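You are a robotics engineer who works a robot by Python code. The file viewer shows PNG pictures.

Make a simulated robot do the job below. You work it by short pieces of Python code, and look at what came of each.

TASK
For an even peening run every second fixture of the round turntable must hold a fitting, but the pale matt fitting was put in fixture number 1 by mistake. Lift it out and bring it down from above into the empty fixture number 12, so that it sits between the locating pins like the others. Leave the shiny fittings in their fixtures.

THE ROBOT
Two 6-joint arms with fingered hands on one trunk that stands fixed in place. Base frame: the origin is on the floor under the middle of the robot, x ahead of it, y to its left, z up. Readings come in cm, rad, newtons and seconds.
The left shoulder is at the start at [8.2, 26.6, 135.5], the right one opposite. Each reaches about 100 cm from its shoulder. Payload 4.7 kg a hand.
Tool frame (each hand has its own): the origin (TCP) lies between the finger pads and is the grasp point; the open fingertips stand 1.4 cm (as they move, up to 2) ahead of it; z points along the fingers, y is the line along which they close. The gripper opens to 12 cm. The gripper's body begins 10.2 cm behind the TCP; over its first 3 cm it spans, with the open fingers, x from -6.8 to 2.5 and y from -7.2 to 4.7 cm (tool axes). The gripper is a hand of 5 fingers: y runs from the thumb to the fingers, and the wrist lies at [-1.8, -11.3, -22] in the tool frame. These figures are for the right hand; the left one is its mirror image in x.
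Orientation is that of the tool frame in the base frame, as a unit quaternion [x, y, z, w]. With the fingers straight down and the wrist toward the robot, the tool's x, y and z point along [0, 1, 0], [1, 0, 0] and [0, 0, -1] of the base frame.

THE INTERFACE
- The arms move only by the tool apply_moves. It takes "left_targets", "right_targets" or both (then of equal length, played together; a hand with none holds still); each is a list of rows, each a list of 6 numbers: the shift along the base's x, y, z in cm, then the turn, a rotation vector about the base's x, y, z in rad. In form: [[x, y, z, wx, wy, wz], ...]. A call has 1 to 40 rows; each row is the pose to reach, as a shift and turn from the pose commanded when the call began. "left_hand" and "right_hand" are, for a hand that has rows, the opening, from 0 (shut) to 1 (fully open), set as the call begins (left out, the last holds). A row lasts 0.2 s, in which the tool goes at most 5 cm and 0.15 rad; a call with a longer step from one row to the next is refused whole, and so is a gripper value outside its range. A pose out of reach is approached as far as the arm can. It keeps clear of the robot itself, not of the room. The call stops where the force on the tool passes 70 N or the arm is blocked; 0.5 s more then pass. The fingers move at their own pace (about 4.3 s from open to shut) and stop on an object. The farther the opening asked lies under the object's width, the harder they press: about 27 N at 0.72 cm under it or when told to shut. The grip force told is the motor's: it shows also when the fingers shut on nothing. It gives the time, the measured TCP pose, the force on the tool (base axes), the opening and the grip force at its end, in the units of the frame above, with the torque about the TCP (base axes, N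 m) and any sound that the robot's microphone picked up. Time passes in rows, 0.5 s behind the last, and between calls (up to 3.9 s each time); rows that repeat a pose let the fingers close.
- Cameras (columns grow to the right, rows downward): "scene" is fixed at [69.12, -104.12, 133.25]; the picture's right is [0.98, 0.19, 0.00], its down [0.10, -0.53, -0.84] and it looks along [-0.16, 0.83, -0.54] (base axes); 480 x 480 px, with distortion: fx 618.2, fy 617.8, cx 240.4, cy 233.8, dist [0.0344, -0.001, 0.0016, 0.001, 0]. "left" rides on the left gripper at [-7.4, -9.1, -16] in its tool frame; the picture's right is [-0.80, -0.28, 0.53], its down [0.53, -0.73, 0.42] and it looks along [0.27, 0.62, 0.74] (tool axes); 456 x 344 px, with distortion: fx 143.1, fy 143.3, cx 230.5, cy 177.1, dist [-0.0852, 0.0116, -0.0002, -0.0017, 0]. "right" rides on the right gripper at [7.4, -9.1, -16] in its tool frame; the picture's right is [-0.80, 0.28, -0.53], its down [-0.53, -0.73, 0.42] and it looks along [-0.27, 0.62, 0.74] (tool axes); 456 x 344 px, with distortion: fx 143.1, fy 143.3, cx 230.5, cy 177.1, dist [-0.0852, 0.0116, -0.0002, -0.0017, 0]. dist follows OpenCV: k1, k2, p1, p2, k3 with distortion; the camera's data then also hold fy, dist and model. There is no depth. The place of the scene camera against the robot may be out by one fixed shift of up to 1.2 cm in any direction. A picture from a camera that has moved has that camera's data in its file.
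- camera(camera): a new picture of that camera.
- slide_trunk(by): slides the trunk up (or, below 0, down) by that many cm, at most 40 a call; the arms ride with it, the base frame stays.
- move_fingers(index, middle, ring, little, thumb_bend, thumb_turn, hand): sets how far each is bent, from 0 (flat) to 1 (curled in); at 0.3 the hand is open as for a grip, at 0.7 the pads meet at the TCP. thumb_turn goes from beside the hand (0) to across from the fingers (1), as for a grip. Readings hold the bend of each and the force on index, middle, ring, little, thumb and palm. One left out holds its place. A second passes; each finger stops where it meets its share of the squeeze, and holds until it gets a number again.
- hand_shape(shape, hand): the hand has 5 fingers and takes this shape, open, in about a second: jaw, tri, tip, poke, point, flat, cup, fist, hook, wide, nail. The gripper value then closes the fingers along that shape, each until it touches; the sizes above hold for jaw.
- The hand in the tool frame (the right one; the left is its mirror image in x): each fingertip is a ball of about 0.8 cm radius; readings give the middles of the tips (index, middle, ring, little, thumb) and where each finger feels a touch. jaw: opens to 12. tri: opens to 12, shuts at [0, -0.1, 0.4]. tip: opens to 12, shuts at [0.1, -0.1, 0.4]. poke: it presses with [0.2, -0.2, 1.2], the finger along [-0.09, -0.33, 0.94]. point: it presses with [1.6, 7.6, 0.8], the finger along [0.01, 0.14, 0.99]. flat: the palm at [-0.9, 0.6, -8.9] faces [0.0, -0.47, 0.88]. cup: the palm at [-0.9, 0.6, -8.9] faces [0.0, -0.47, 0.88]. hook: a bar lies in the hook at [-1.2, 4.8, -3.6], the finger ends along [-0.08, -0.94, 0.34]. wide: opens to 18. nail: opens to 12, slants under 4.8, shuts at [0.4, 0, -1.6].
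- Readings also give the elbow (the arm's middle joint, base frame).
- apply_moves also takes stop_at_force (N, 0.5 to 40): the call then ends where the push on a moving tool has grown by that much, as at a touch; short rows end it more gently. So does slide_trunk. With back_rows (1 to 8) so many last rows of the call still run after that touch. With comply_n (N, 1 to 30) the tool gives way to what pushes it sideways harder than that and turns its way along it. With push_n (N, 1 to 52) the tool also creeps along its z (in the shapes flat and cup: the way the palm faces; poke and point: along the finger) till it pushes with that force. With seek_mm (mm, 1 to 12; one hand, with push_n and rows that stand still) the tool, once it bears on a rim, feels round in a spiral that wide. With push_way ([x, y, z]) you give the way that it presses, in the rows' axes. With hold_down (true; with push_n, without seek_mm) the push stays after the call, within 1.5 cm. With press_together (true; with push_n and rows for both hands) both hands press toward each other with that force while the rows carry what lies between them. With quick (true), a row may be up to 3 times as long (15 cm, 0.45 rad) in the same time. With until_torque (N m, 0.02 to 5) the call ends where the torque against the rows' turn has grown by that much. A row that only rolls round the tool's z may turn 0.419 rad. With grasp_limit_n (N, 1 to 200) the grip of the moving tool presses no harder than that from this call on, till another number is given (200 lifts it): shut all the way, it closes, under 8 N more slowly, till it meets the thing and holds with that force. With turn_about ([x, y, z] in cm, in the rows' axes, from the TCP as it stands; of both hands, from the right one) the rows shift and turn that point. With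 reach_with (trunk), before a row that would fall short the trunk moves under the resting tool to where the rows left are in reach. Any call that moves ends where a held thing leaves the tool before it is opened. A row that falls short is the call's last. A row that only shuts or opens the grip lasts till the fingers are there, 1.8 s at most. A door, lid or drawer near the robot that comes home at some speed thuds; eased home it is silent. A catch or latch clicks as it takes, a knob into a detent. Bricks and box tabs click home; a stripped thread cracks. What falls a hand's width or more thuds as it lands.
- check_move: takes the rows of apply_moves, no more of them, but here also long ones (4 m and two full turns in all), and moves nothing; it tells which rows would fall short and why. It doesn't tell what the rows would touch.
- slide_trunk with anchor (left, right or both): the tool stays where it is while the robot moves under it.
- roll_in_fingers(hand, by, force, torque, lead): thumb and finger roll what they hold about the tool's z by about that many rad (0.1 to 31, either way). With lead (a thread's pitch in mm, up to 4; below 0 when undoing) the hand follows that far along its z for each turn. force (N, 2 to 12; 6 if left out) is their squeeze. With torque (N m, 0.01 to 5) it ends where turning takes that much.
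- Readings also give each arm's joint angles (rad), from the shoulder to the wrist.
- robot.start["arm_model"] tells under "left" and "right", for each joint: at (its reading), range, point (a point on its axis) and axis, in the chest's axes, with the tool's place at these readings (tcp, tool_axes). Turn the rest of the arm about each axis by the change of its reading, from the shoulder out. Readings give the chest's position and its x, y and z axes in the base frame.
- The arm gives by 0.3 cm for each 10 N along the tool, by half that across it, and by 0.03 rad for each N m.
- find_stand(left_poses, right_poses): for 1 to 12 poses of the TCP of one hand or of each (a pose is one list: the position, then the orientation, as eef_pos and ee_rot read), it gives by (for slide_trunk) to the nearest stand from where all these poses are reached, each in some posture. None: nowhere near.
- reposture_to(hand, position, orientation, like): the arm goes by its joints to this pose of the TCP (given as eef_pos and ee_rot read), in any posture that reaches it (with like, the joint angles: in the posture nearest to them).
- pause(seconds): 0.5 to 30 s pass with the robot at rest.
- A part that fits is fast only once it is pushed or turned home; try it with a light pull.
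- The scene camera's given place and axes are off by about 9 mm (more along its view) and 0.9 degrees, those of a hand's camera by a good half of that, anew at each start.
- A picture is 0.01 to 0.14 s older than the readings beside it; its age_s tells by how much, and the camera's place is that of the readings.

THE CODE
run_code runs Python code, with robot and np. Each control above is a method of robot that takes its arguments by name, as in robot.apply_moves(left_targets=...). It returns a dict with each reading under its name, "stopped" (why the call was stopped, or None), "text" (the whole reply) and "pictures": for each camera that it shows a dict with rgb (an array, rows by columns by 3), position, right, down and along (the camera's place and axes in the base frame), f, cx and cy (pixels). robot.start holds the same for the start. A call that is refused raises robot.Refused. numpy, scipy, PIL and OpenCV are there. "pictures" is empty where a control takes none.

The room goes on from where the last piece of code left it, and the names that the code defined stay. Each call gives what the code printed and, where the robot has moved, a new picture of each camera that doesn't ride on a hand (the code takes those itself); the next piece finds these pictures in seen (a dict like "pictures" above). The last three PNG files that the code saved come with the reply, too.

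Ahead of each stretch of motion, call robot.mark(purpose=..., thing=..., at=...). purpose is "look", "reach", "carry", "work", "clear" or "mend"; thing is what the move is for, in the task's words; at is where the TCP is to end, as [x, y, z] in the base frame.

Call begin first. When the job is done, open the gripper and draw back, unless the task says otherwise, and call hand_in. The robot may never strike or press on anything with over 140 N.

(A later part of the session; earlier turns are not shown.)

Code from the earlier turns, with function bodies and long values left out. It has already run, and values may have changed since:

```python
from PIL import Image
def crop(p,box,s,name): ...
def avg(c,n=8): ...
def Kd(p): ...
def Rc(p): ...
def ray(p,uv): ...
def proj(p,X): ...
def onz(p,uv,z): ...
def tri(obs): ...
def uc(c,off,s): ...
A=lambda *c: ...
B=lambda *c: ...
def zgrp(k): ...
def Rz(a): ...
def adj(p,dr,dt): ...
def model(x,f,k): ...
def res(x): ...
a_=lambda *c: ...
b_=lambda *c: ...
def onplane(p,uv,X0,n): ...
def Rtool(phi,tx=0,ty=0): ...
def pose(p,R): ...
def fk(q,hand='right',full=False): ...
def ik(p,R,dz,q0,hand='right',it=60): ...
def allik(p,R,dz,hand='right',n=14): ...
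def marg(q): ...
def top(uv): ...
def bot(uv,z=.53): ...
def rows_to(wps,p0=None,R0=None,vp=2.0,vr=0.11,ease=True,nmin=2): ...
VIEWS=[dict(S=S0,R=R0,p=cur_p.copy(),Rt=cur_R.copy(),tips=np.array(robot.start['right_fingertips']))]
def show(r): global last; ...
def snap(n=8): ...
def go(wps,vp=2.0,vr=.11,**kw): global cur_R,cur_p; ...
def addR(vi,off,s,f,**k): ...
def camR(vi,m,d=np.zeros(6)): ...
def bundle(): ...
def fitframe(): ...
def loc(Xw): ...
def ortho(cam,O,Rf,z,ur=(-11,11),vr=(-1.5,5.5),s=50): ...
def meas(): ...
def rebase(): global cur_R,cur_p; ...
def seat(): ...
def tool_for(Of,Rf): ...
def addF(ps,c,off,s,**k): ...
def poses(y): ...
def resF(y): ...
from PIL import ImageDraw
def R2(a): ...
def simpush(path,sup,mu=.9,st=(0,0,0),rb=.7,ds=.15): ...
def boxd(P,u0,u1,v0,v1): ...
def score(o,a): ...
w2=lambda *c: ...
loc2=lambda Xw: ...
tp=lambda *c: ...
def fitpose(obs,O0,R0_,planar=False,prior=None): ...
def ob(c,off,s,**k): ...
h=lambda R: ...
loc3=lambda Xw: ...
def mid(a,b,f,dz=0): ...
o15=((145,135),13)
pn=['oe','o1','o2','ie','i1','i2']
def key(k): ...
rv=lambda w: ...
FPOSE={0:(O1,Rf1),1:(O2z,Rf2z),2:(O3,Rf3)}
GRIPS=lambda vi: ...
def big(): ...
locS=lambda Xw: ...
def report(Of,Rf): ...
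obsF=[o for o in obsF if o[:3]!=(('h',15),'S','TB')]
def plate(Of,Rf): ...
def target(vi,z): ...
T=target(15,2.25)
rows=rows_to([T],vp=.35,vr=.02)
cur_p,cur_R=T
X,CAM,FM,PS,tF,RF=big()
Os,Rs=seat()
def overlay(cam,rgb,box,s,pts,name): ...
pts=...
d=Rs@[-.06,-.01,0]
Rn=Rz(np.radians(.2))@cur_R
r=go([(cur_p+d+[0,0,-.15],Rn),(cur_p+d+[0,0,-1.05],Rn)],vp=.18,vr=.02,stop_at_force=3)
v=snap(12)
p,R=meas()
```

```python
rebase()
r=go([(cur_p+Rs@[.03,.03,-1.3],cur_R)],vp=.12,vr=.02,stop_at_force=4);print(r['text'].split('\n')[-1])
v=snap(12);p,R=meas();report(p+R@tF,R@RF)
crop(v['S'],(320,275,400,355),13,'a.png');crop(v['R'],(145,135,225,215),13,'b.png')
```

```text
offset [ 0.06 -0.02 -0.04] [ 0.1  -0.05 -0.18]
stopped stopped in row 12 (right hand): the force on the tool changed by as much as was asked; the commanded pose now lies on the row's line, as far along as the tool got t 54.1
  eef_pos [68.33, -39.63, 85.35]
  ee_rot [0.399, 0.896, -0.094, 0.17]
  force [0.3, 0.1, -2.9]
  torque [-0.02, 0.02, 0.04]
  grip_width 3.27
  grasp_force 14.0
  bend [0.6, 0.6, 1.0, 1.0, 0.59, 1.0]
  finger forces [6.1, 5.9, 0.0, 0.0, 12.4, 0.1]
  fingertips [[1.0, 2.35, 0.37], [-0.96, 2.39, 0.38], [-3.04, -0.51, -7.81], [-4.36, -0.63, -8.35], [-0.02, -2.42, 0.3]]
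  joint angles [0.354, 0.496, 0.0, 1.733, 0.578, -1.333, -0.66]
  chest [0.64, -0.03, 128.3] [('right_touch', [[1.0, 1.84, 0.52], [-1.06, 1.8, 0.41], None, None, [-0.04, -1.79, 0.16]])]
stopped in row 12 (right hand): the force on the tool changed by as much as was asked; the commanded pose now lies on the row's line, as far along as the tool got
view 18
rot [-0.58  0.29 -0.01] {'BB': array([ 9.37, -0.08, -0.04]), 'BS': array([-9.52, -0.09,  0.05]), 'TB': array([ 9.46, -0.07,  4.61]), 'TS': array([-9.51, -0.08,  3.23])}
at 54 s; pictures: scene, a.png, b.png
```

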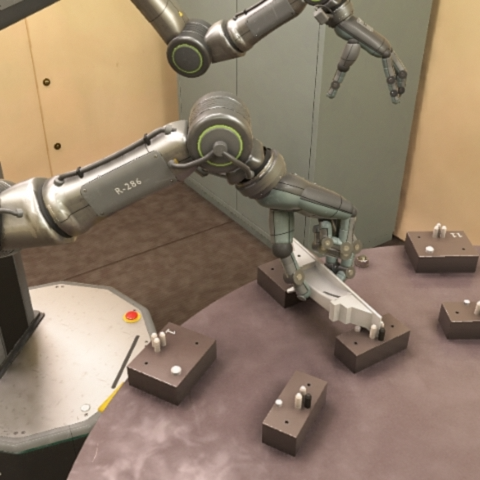

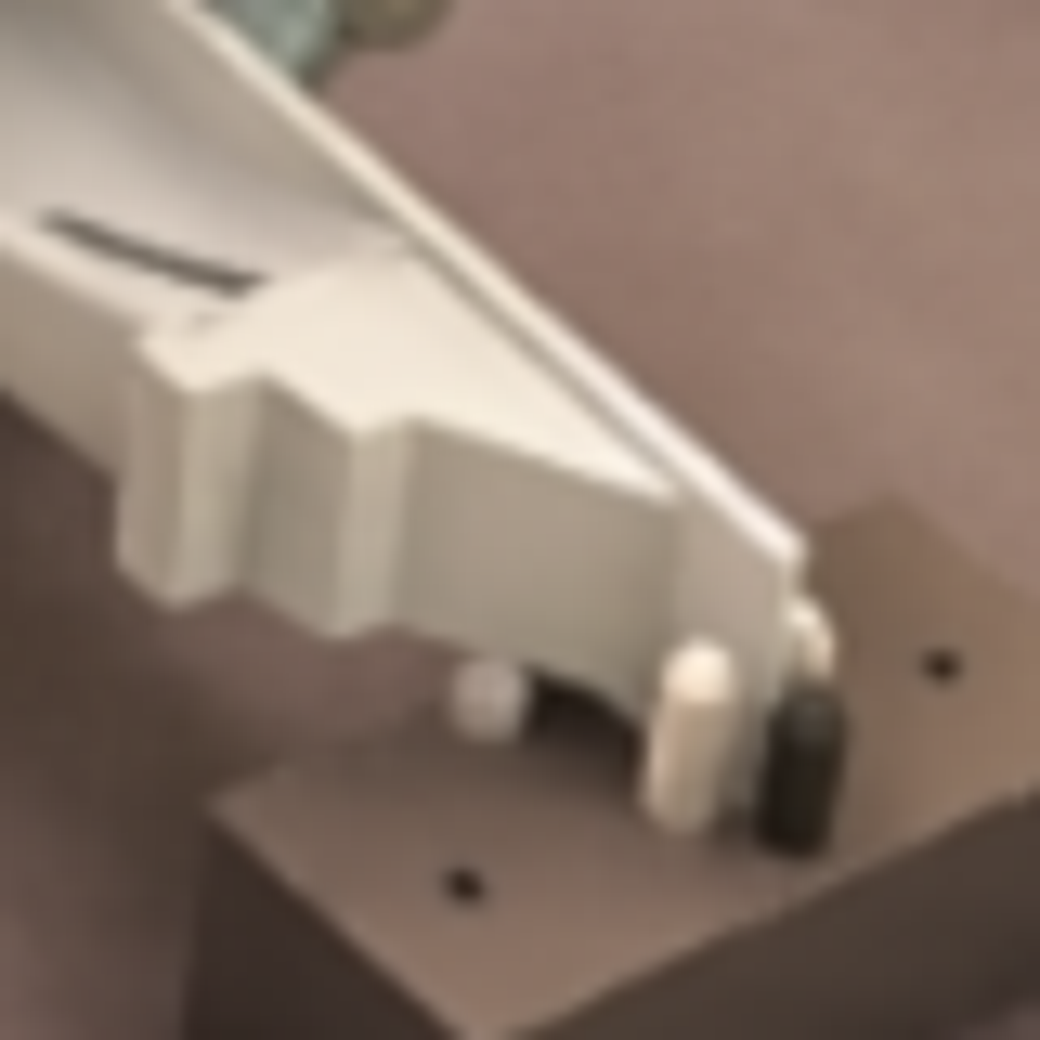

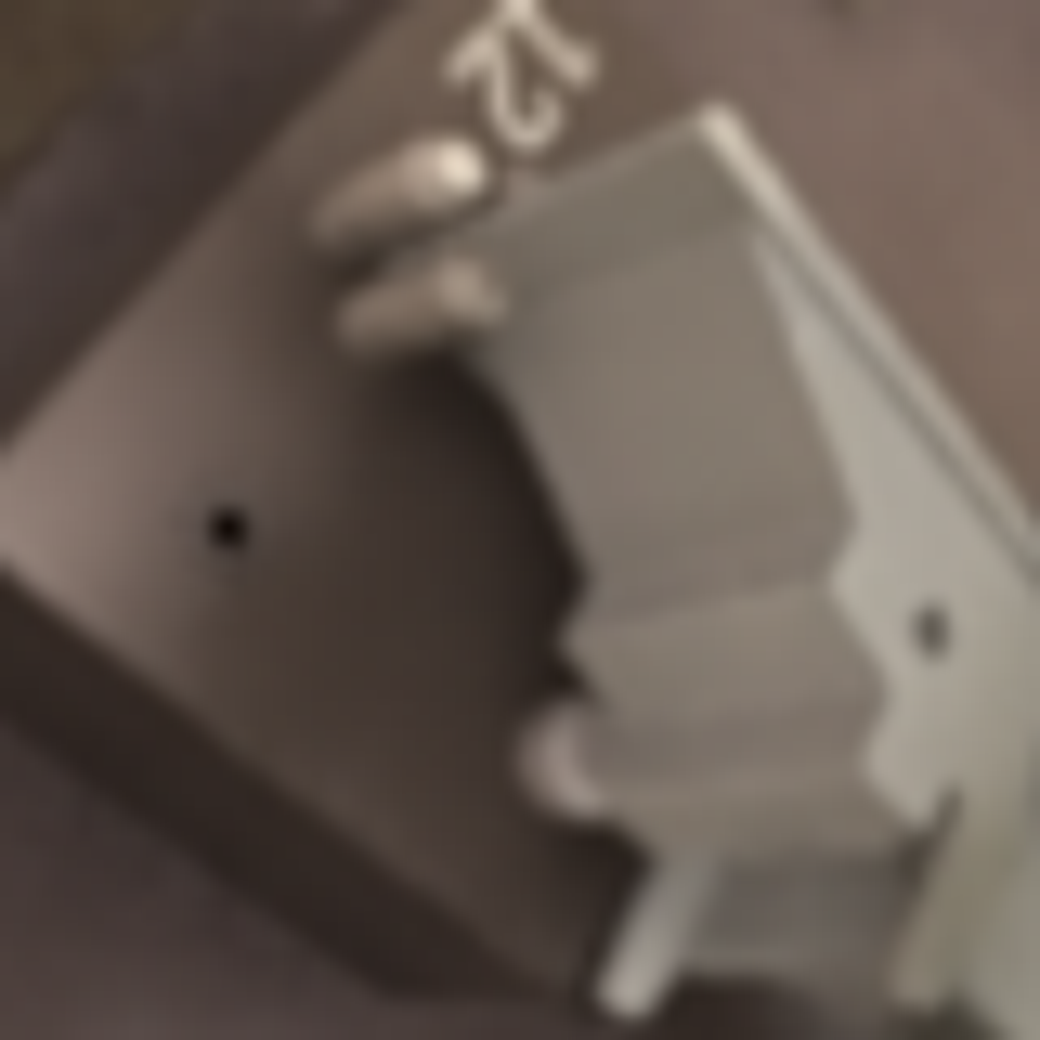

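```python
rebase();end=cur_p+[-8,-3,16]
robot.mark(purpose='clear',thing='pale matt fitting',at=[float(v) for v in end])
r=robot.apply_moves(right_targets=[[0,0,-.05,0,0,0]]*3,right_hand=.52);show(r);cur_p=cur_p+[0,0,-.05]
if r['right_grip_width']>4.8 and max(r['right_finger forces'])<.6:
    r=go([(cur_p+[0,0,5],cur_R),(end,cur_R)],vp=1.6)
v=snap(12)
crop(v['S'],(245,225,425,385),6,'a.png');crop(v['R'],(0,0,456,344),2,'b.png')
```

```text
offset [0. 0. 0.] [0. 0. 0.]
stopped None t 56.1
  eef_pos [68.31, -39.67, 85.23]
  ee_rot [0.399, 0.896, -0.094, 0.17]
  force [-0.2, 0.0, 0.0]
  torque [0.02, 0.0, -0.03]
  grip_width 6.18
  grasp_force 0.2
  bend [0.5, 0.49, 0.95, 0.96, 0.48, 1.0]
  finger forces [0.1, 0.0, 0.1, 0.0, 0.0, 0.0]
  fingertips [[1.0, 3.9, 0.5], [-1.0, 3.95, 0.47], [-2.99, -0.75, -6.58], [-4.4, -0.94, -7.44], [-0.04, -4.11, 0.27]]
  joint angles [0.354, 0.496, 0.0, 1.731, 0.578, -1.332, -0.661]
  chest [0.62, -0.01, 128.3] []
stopped None t 59.4
  eef_pos [60.14, -42.54, 101.31]
  ee_rot [0.399, 0.896, -0.094, 0.17]
  force [0.6, -0.4, 0.4]
  torque [-0.04, 0.0, -0.01]
  grip_width 6.18
  grasp_force 0.0
  bend [0.5, 0.49, 0.95, 0.96, 0.48, 1.0]
  finger forces [0.0, 0.0, 0.1, 0.1, 0.0, 0.0]
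  fingertips [[1.0, 3.9, 0.5], [-1.0, 3.95, 0.47], [-2.99, -0.75, -6.58], [-4.4, -0.94, -7.44], [-0.04, -4.11, 0.27]]
  joint angles [0.374, 0.867, 0.0, 2.114, 0.888, -1.545, -0.307]
  chest [0.51, -0.2, 128.38] []
view 19
at 59 s; pictures: scene, a.png, b.png
```

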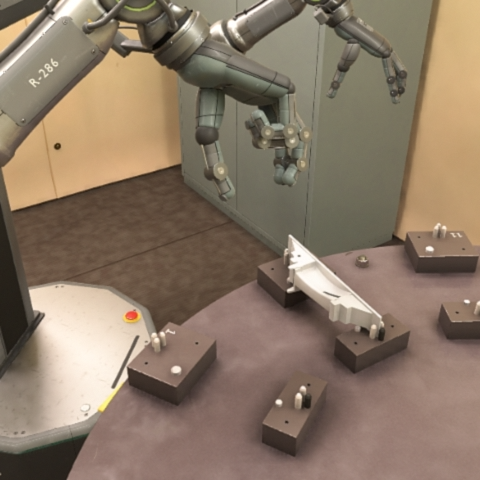

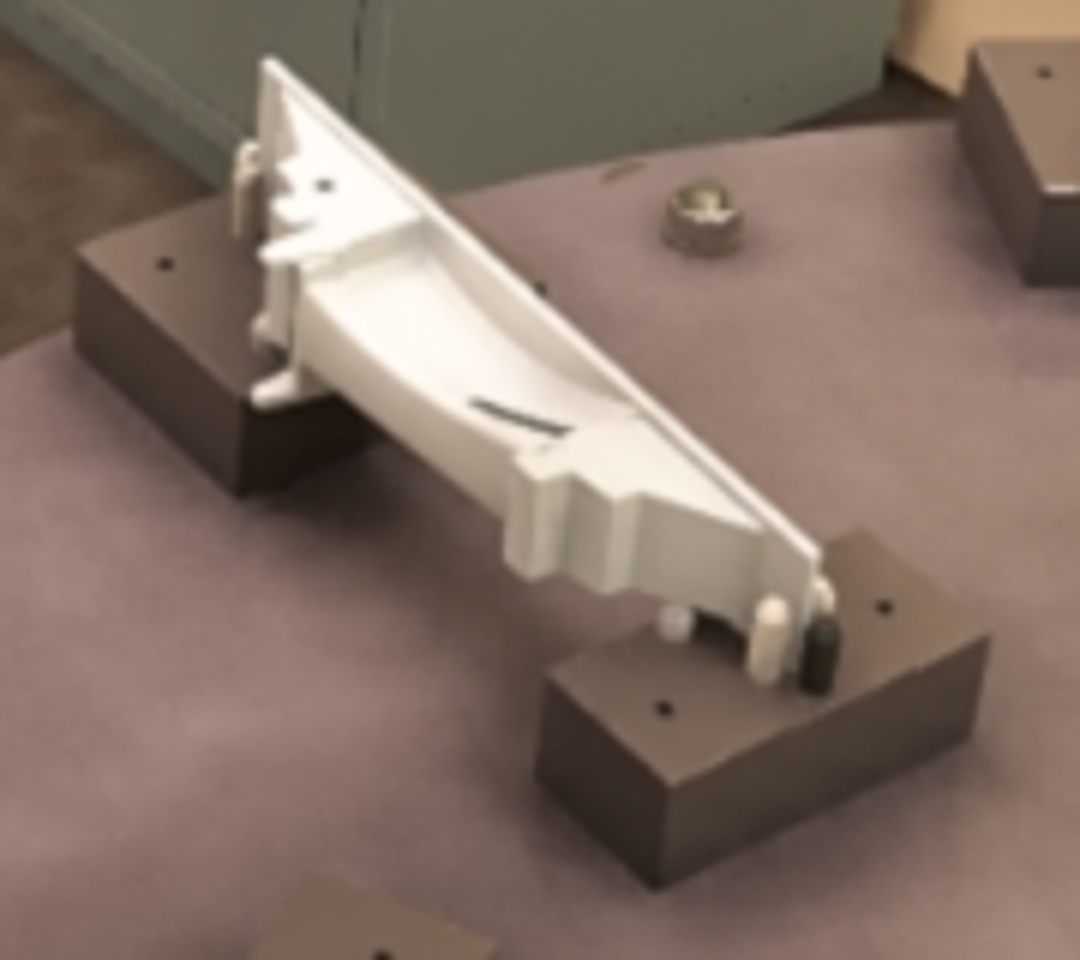

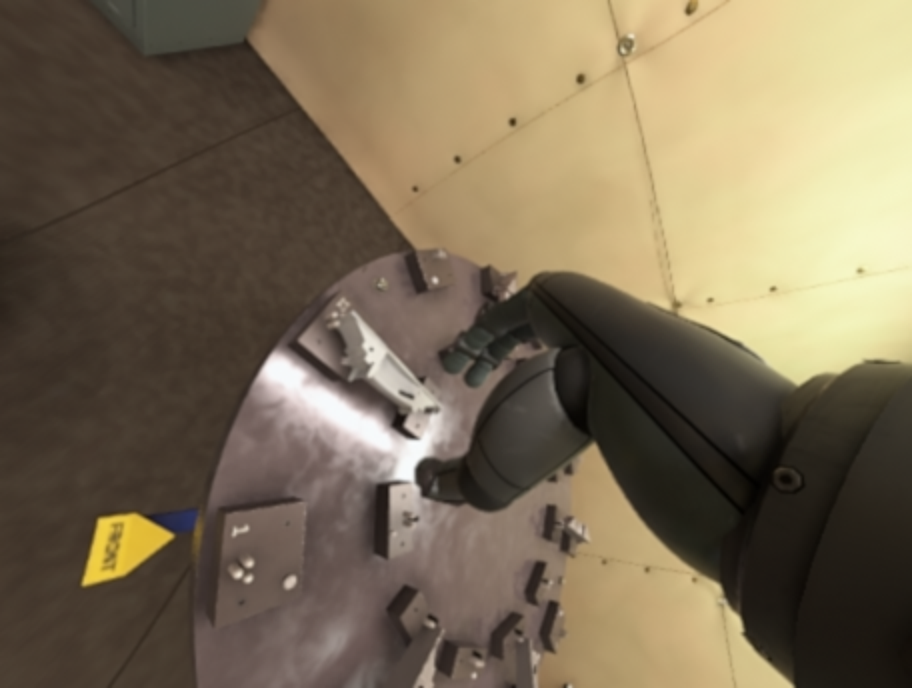

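```python
o=ob(CAM['S'],(245,225),6,TB=(267,58),H=(324,185),TS=(817,557),Q7=(540,480),Q8=(513,455),Q7b=(527,582),Q8b=(503,556),Q6=(573,470),Q5=(617,502),Q5b=(608,594),Q3=(763,530),fin=(260,255),tab=(252,398))
Of,Rf=fitpose(o,Os+[0,0,.13],Rs,prior=np.array([.3,.3,.3,.05,.05,.05]));report(Of,Rf)
c=camR(19,X[56:62]);pts=[]
for f in [0,2,-2]:
    D=Rz(f*np.pi/6);pts.append(([X[:3]+D@(Of+Rf@FM[k]-X[:3]) for k in ['TB','TS']],'red'))
overlay(c,v['R']['rgb'],(135,115,275,235),7,pts,'a.png')
overlay(CAM[2],VIEWS[2]['R']['rgb'],(175,255,295,344),8,pts[1:2],'b.png')
```

```text
fit rms 0.3022594038936669 0.5862557959561059
rot [0.32 0.01 0.55] {'BB': array([ 9.53,  0.06, -0.16]), 'BS': array([-9.37, -0.14, -0.16]), 'TB': array([ 9.59, -0.  ,  4.49]), 'TS': array([-9.38, -0.18,  3.01])}
at 59 s; pictures: a.png, b.png
```

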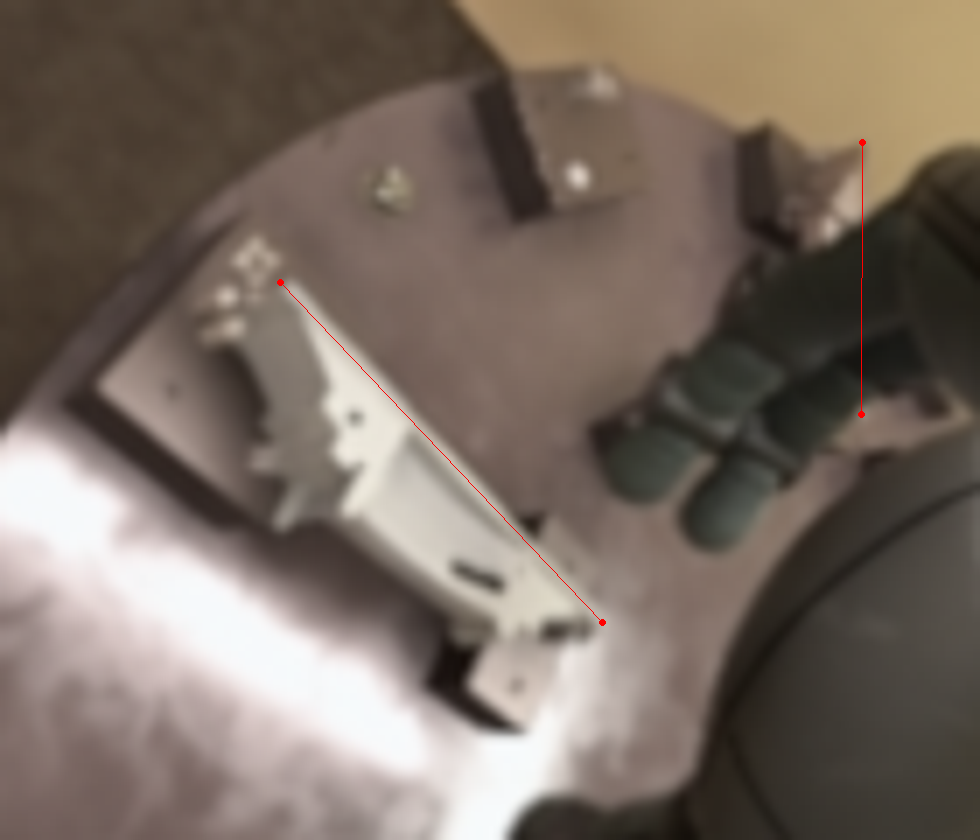

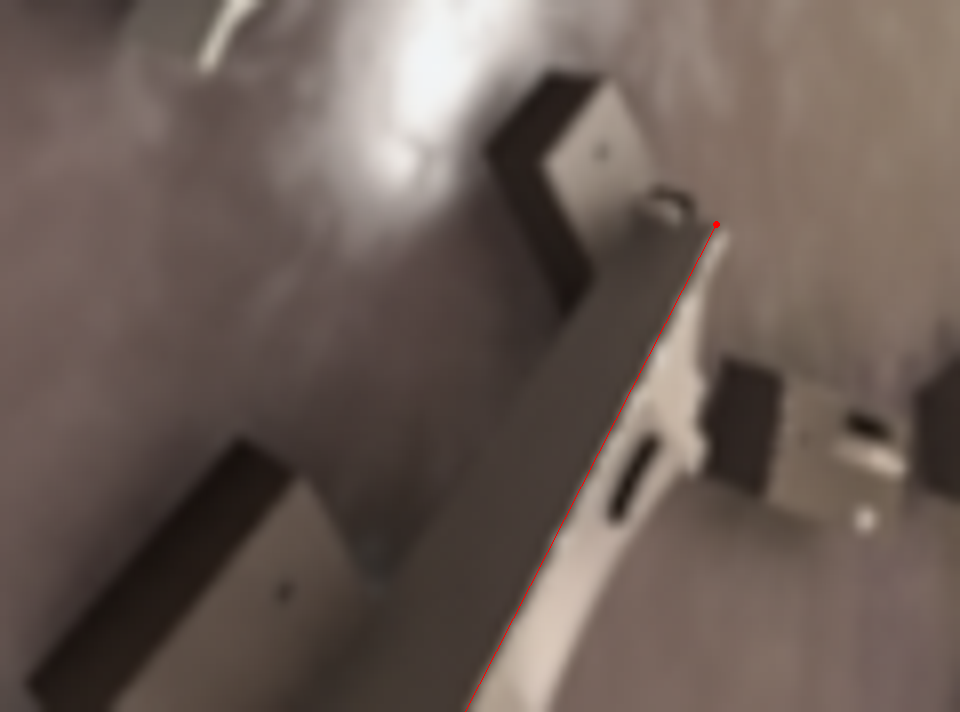

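Request:
hand_in()

```text
Handed in.
```

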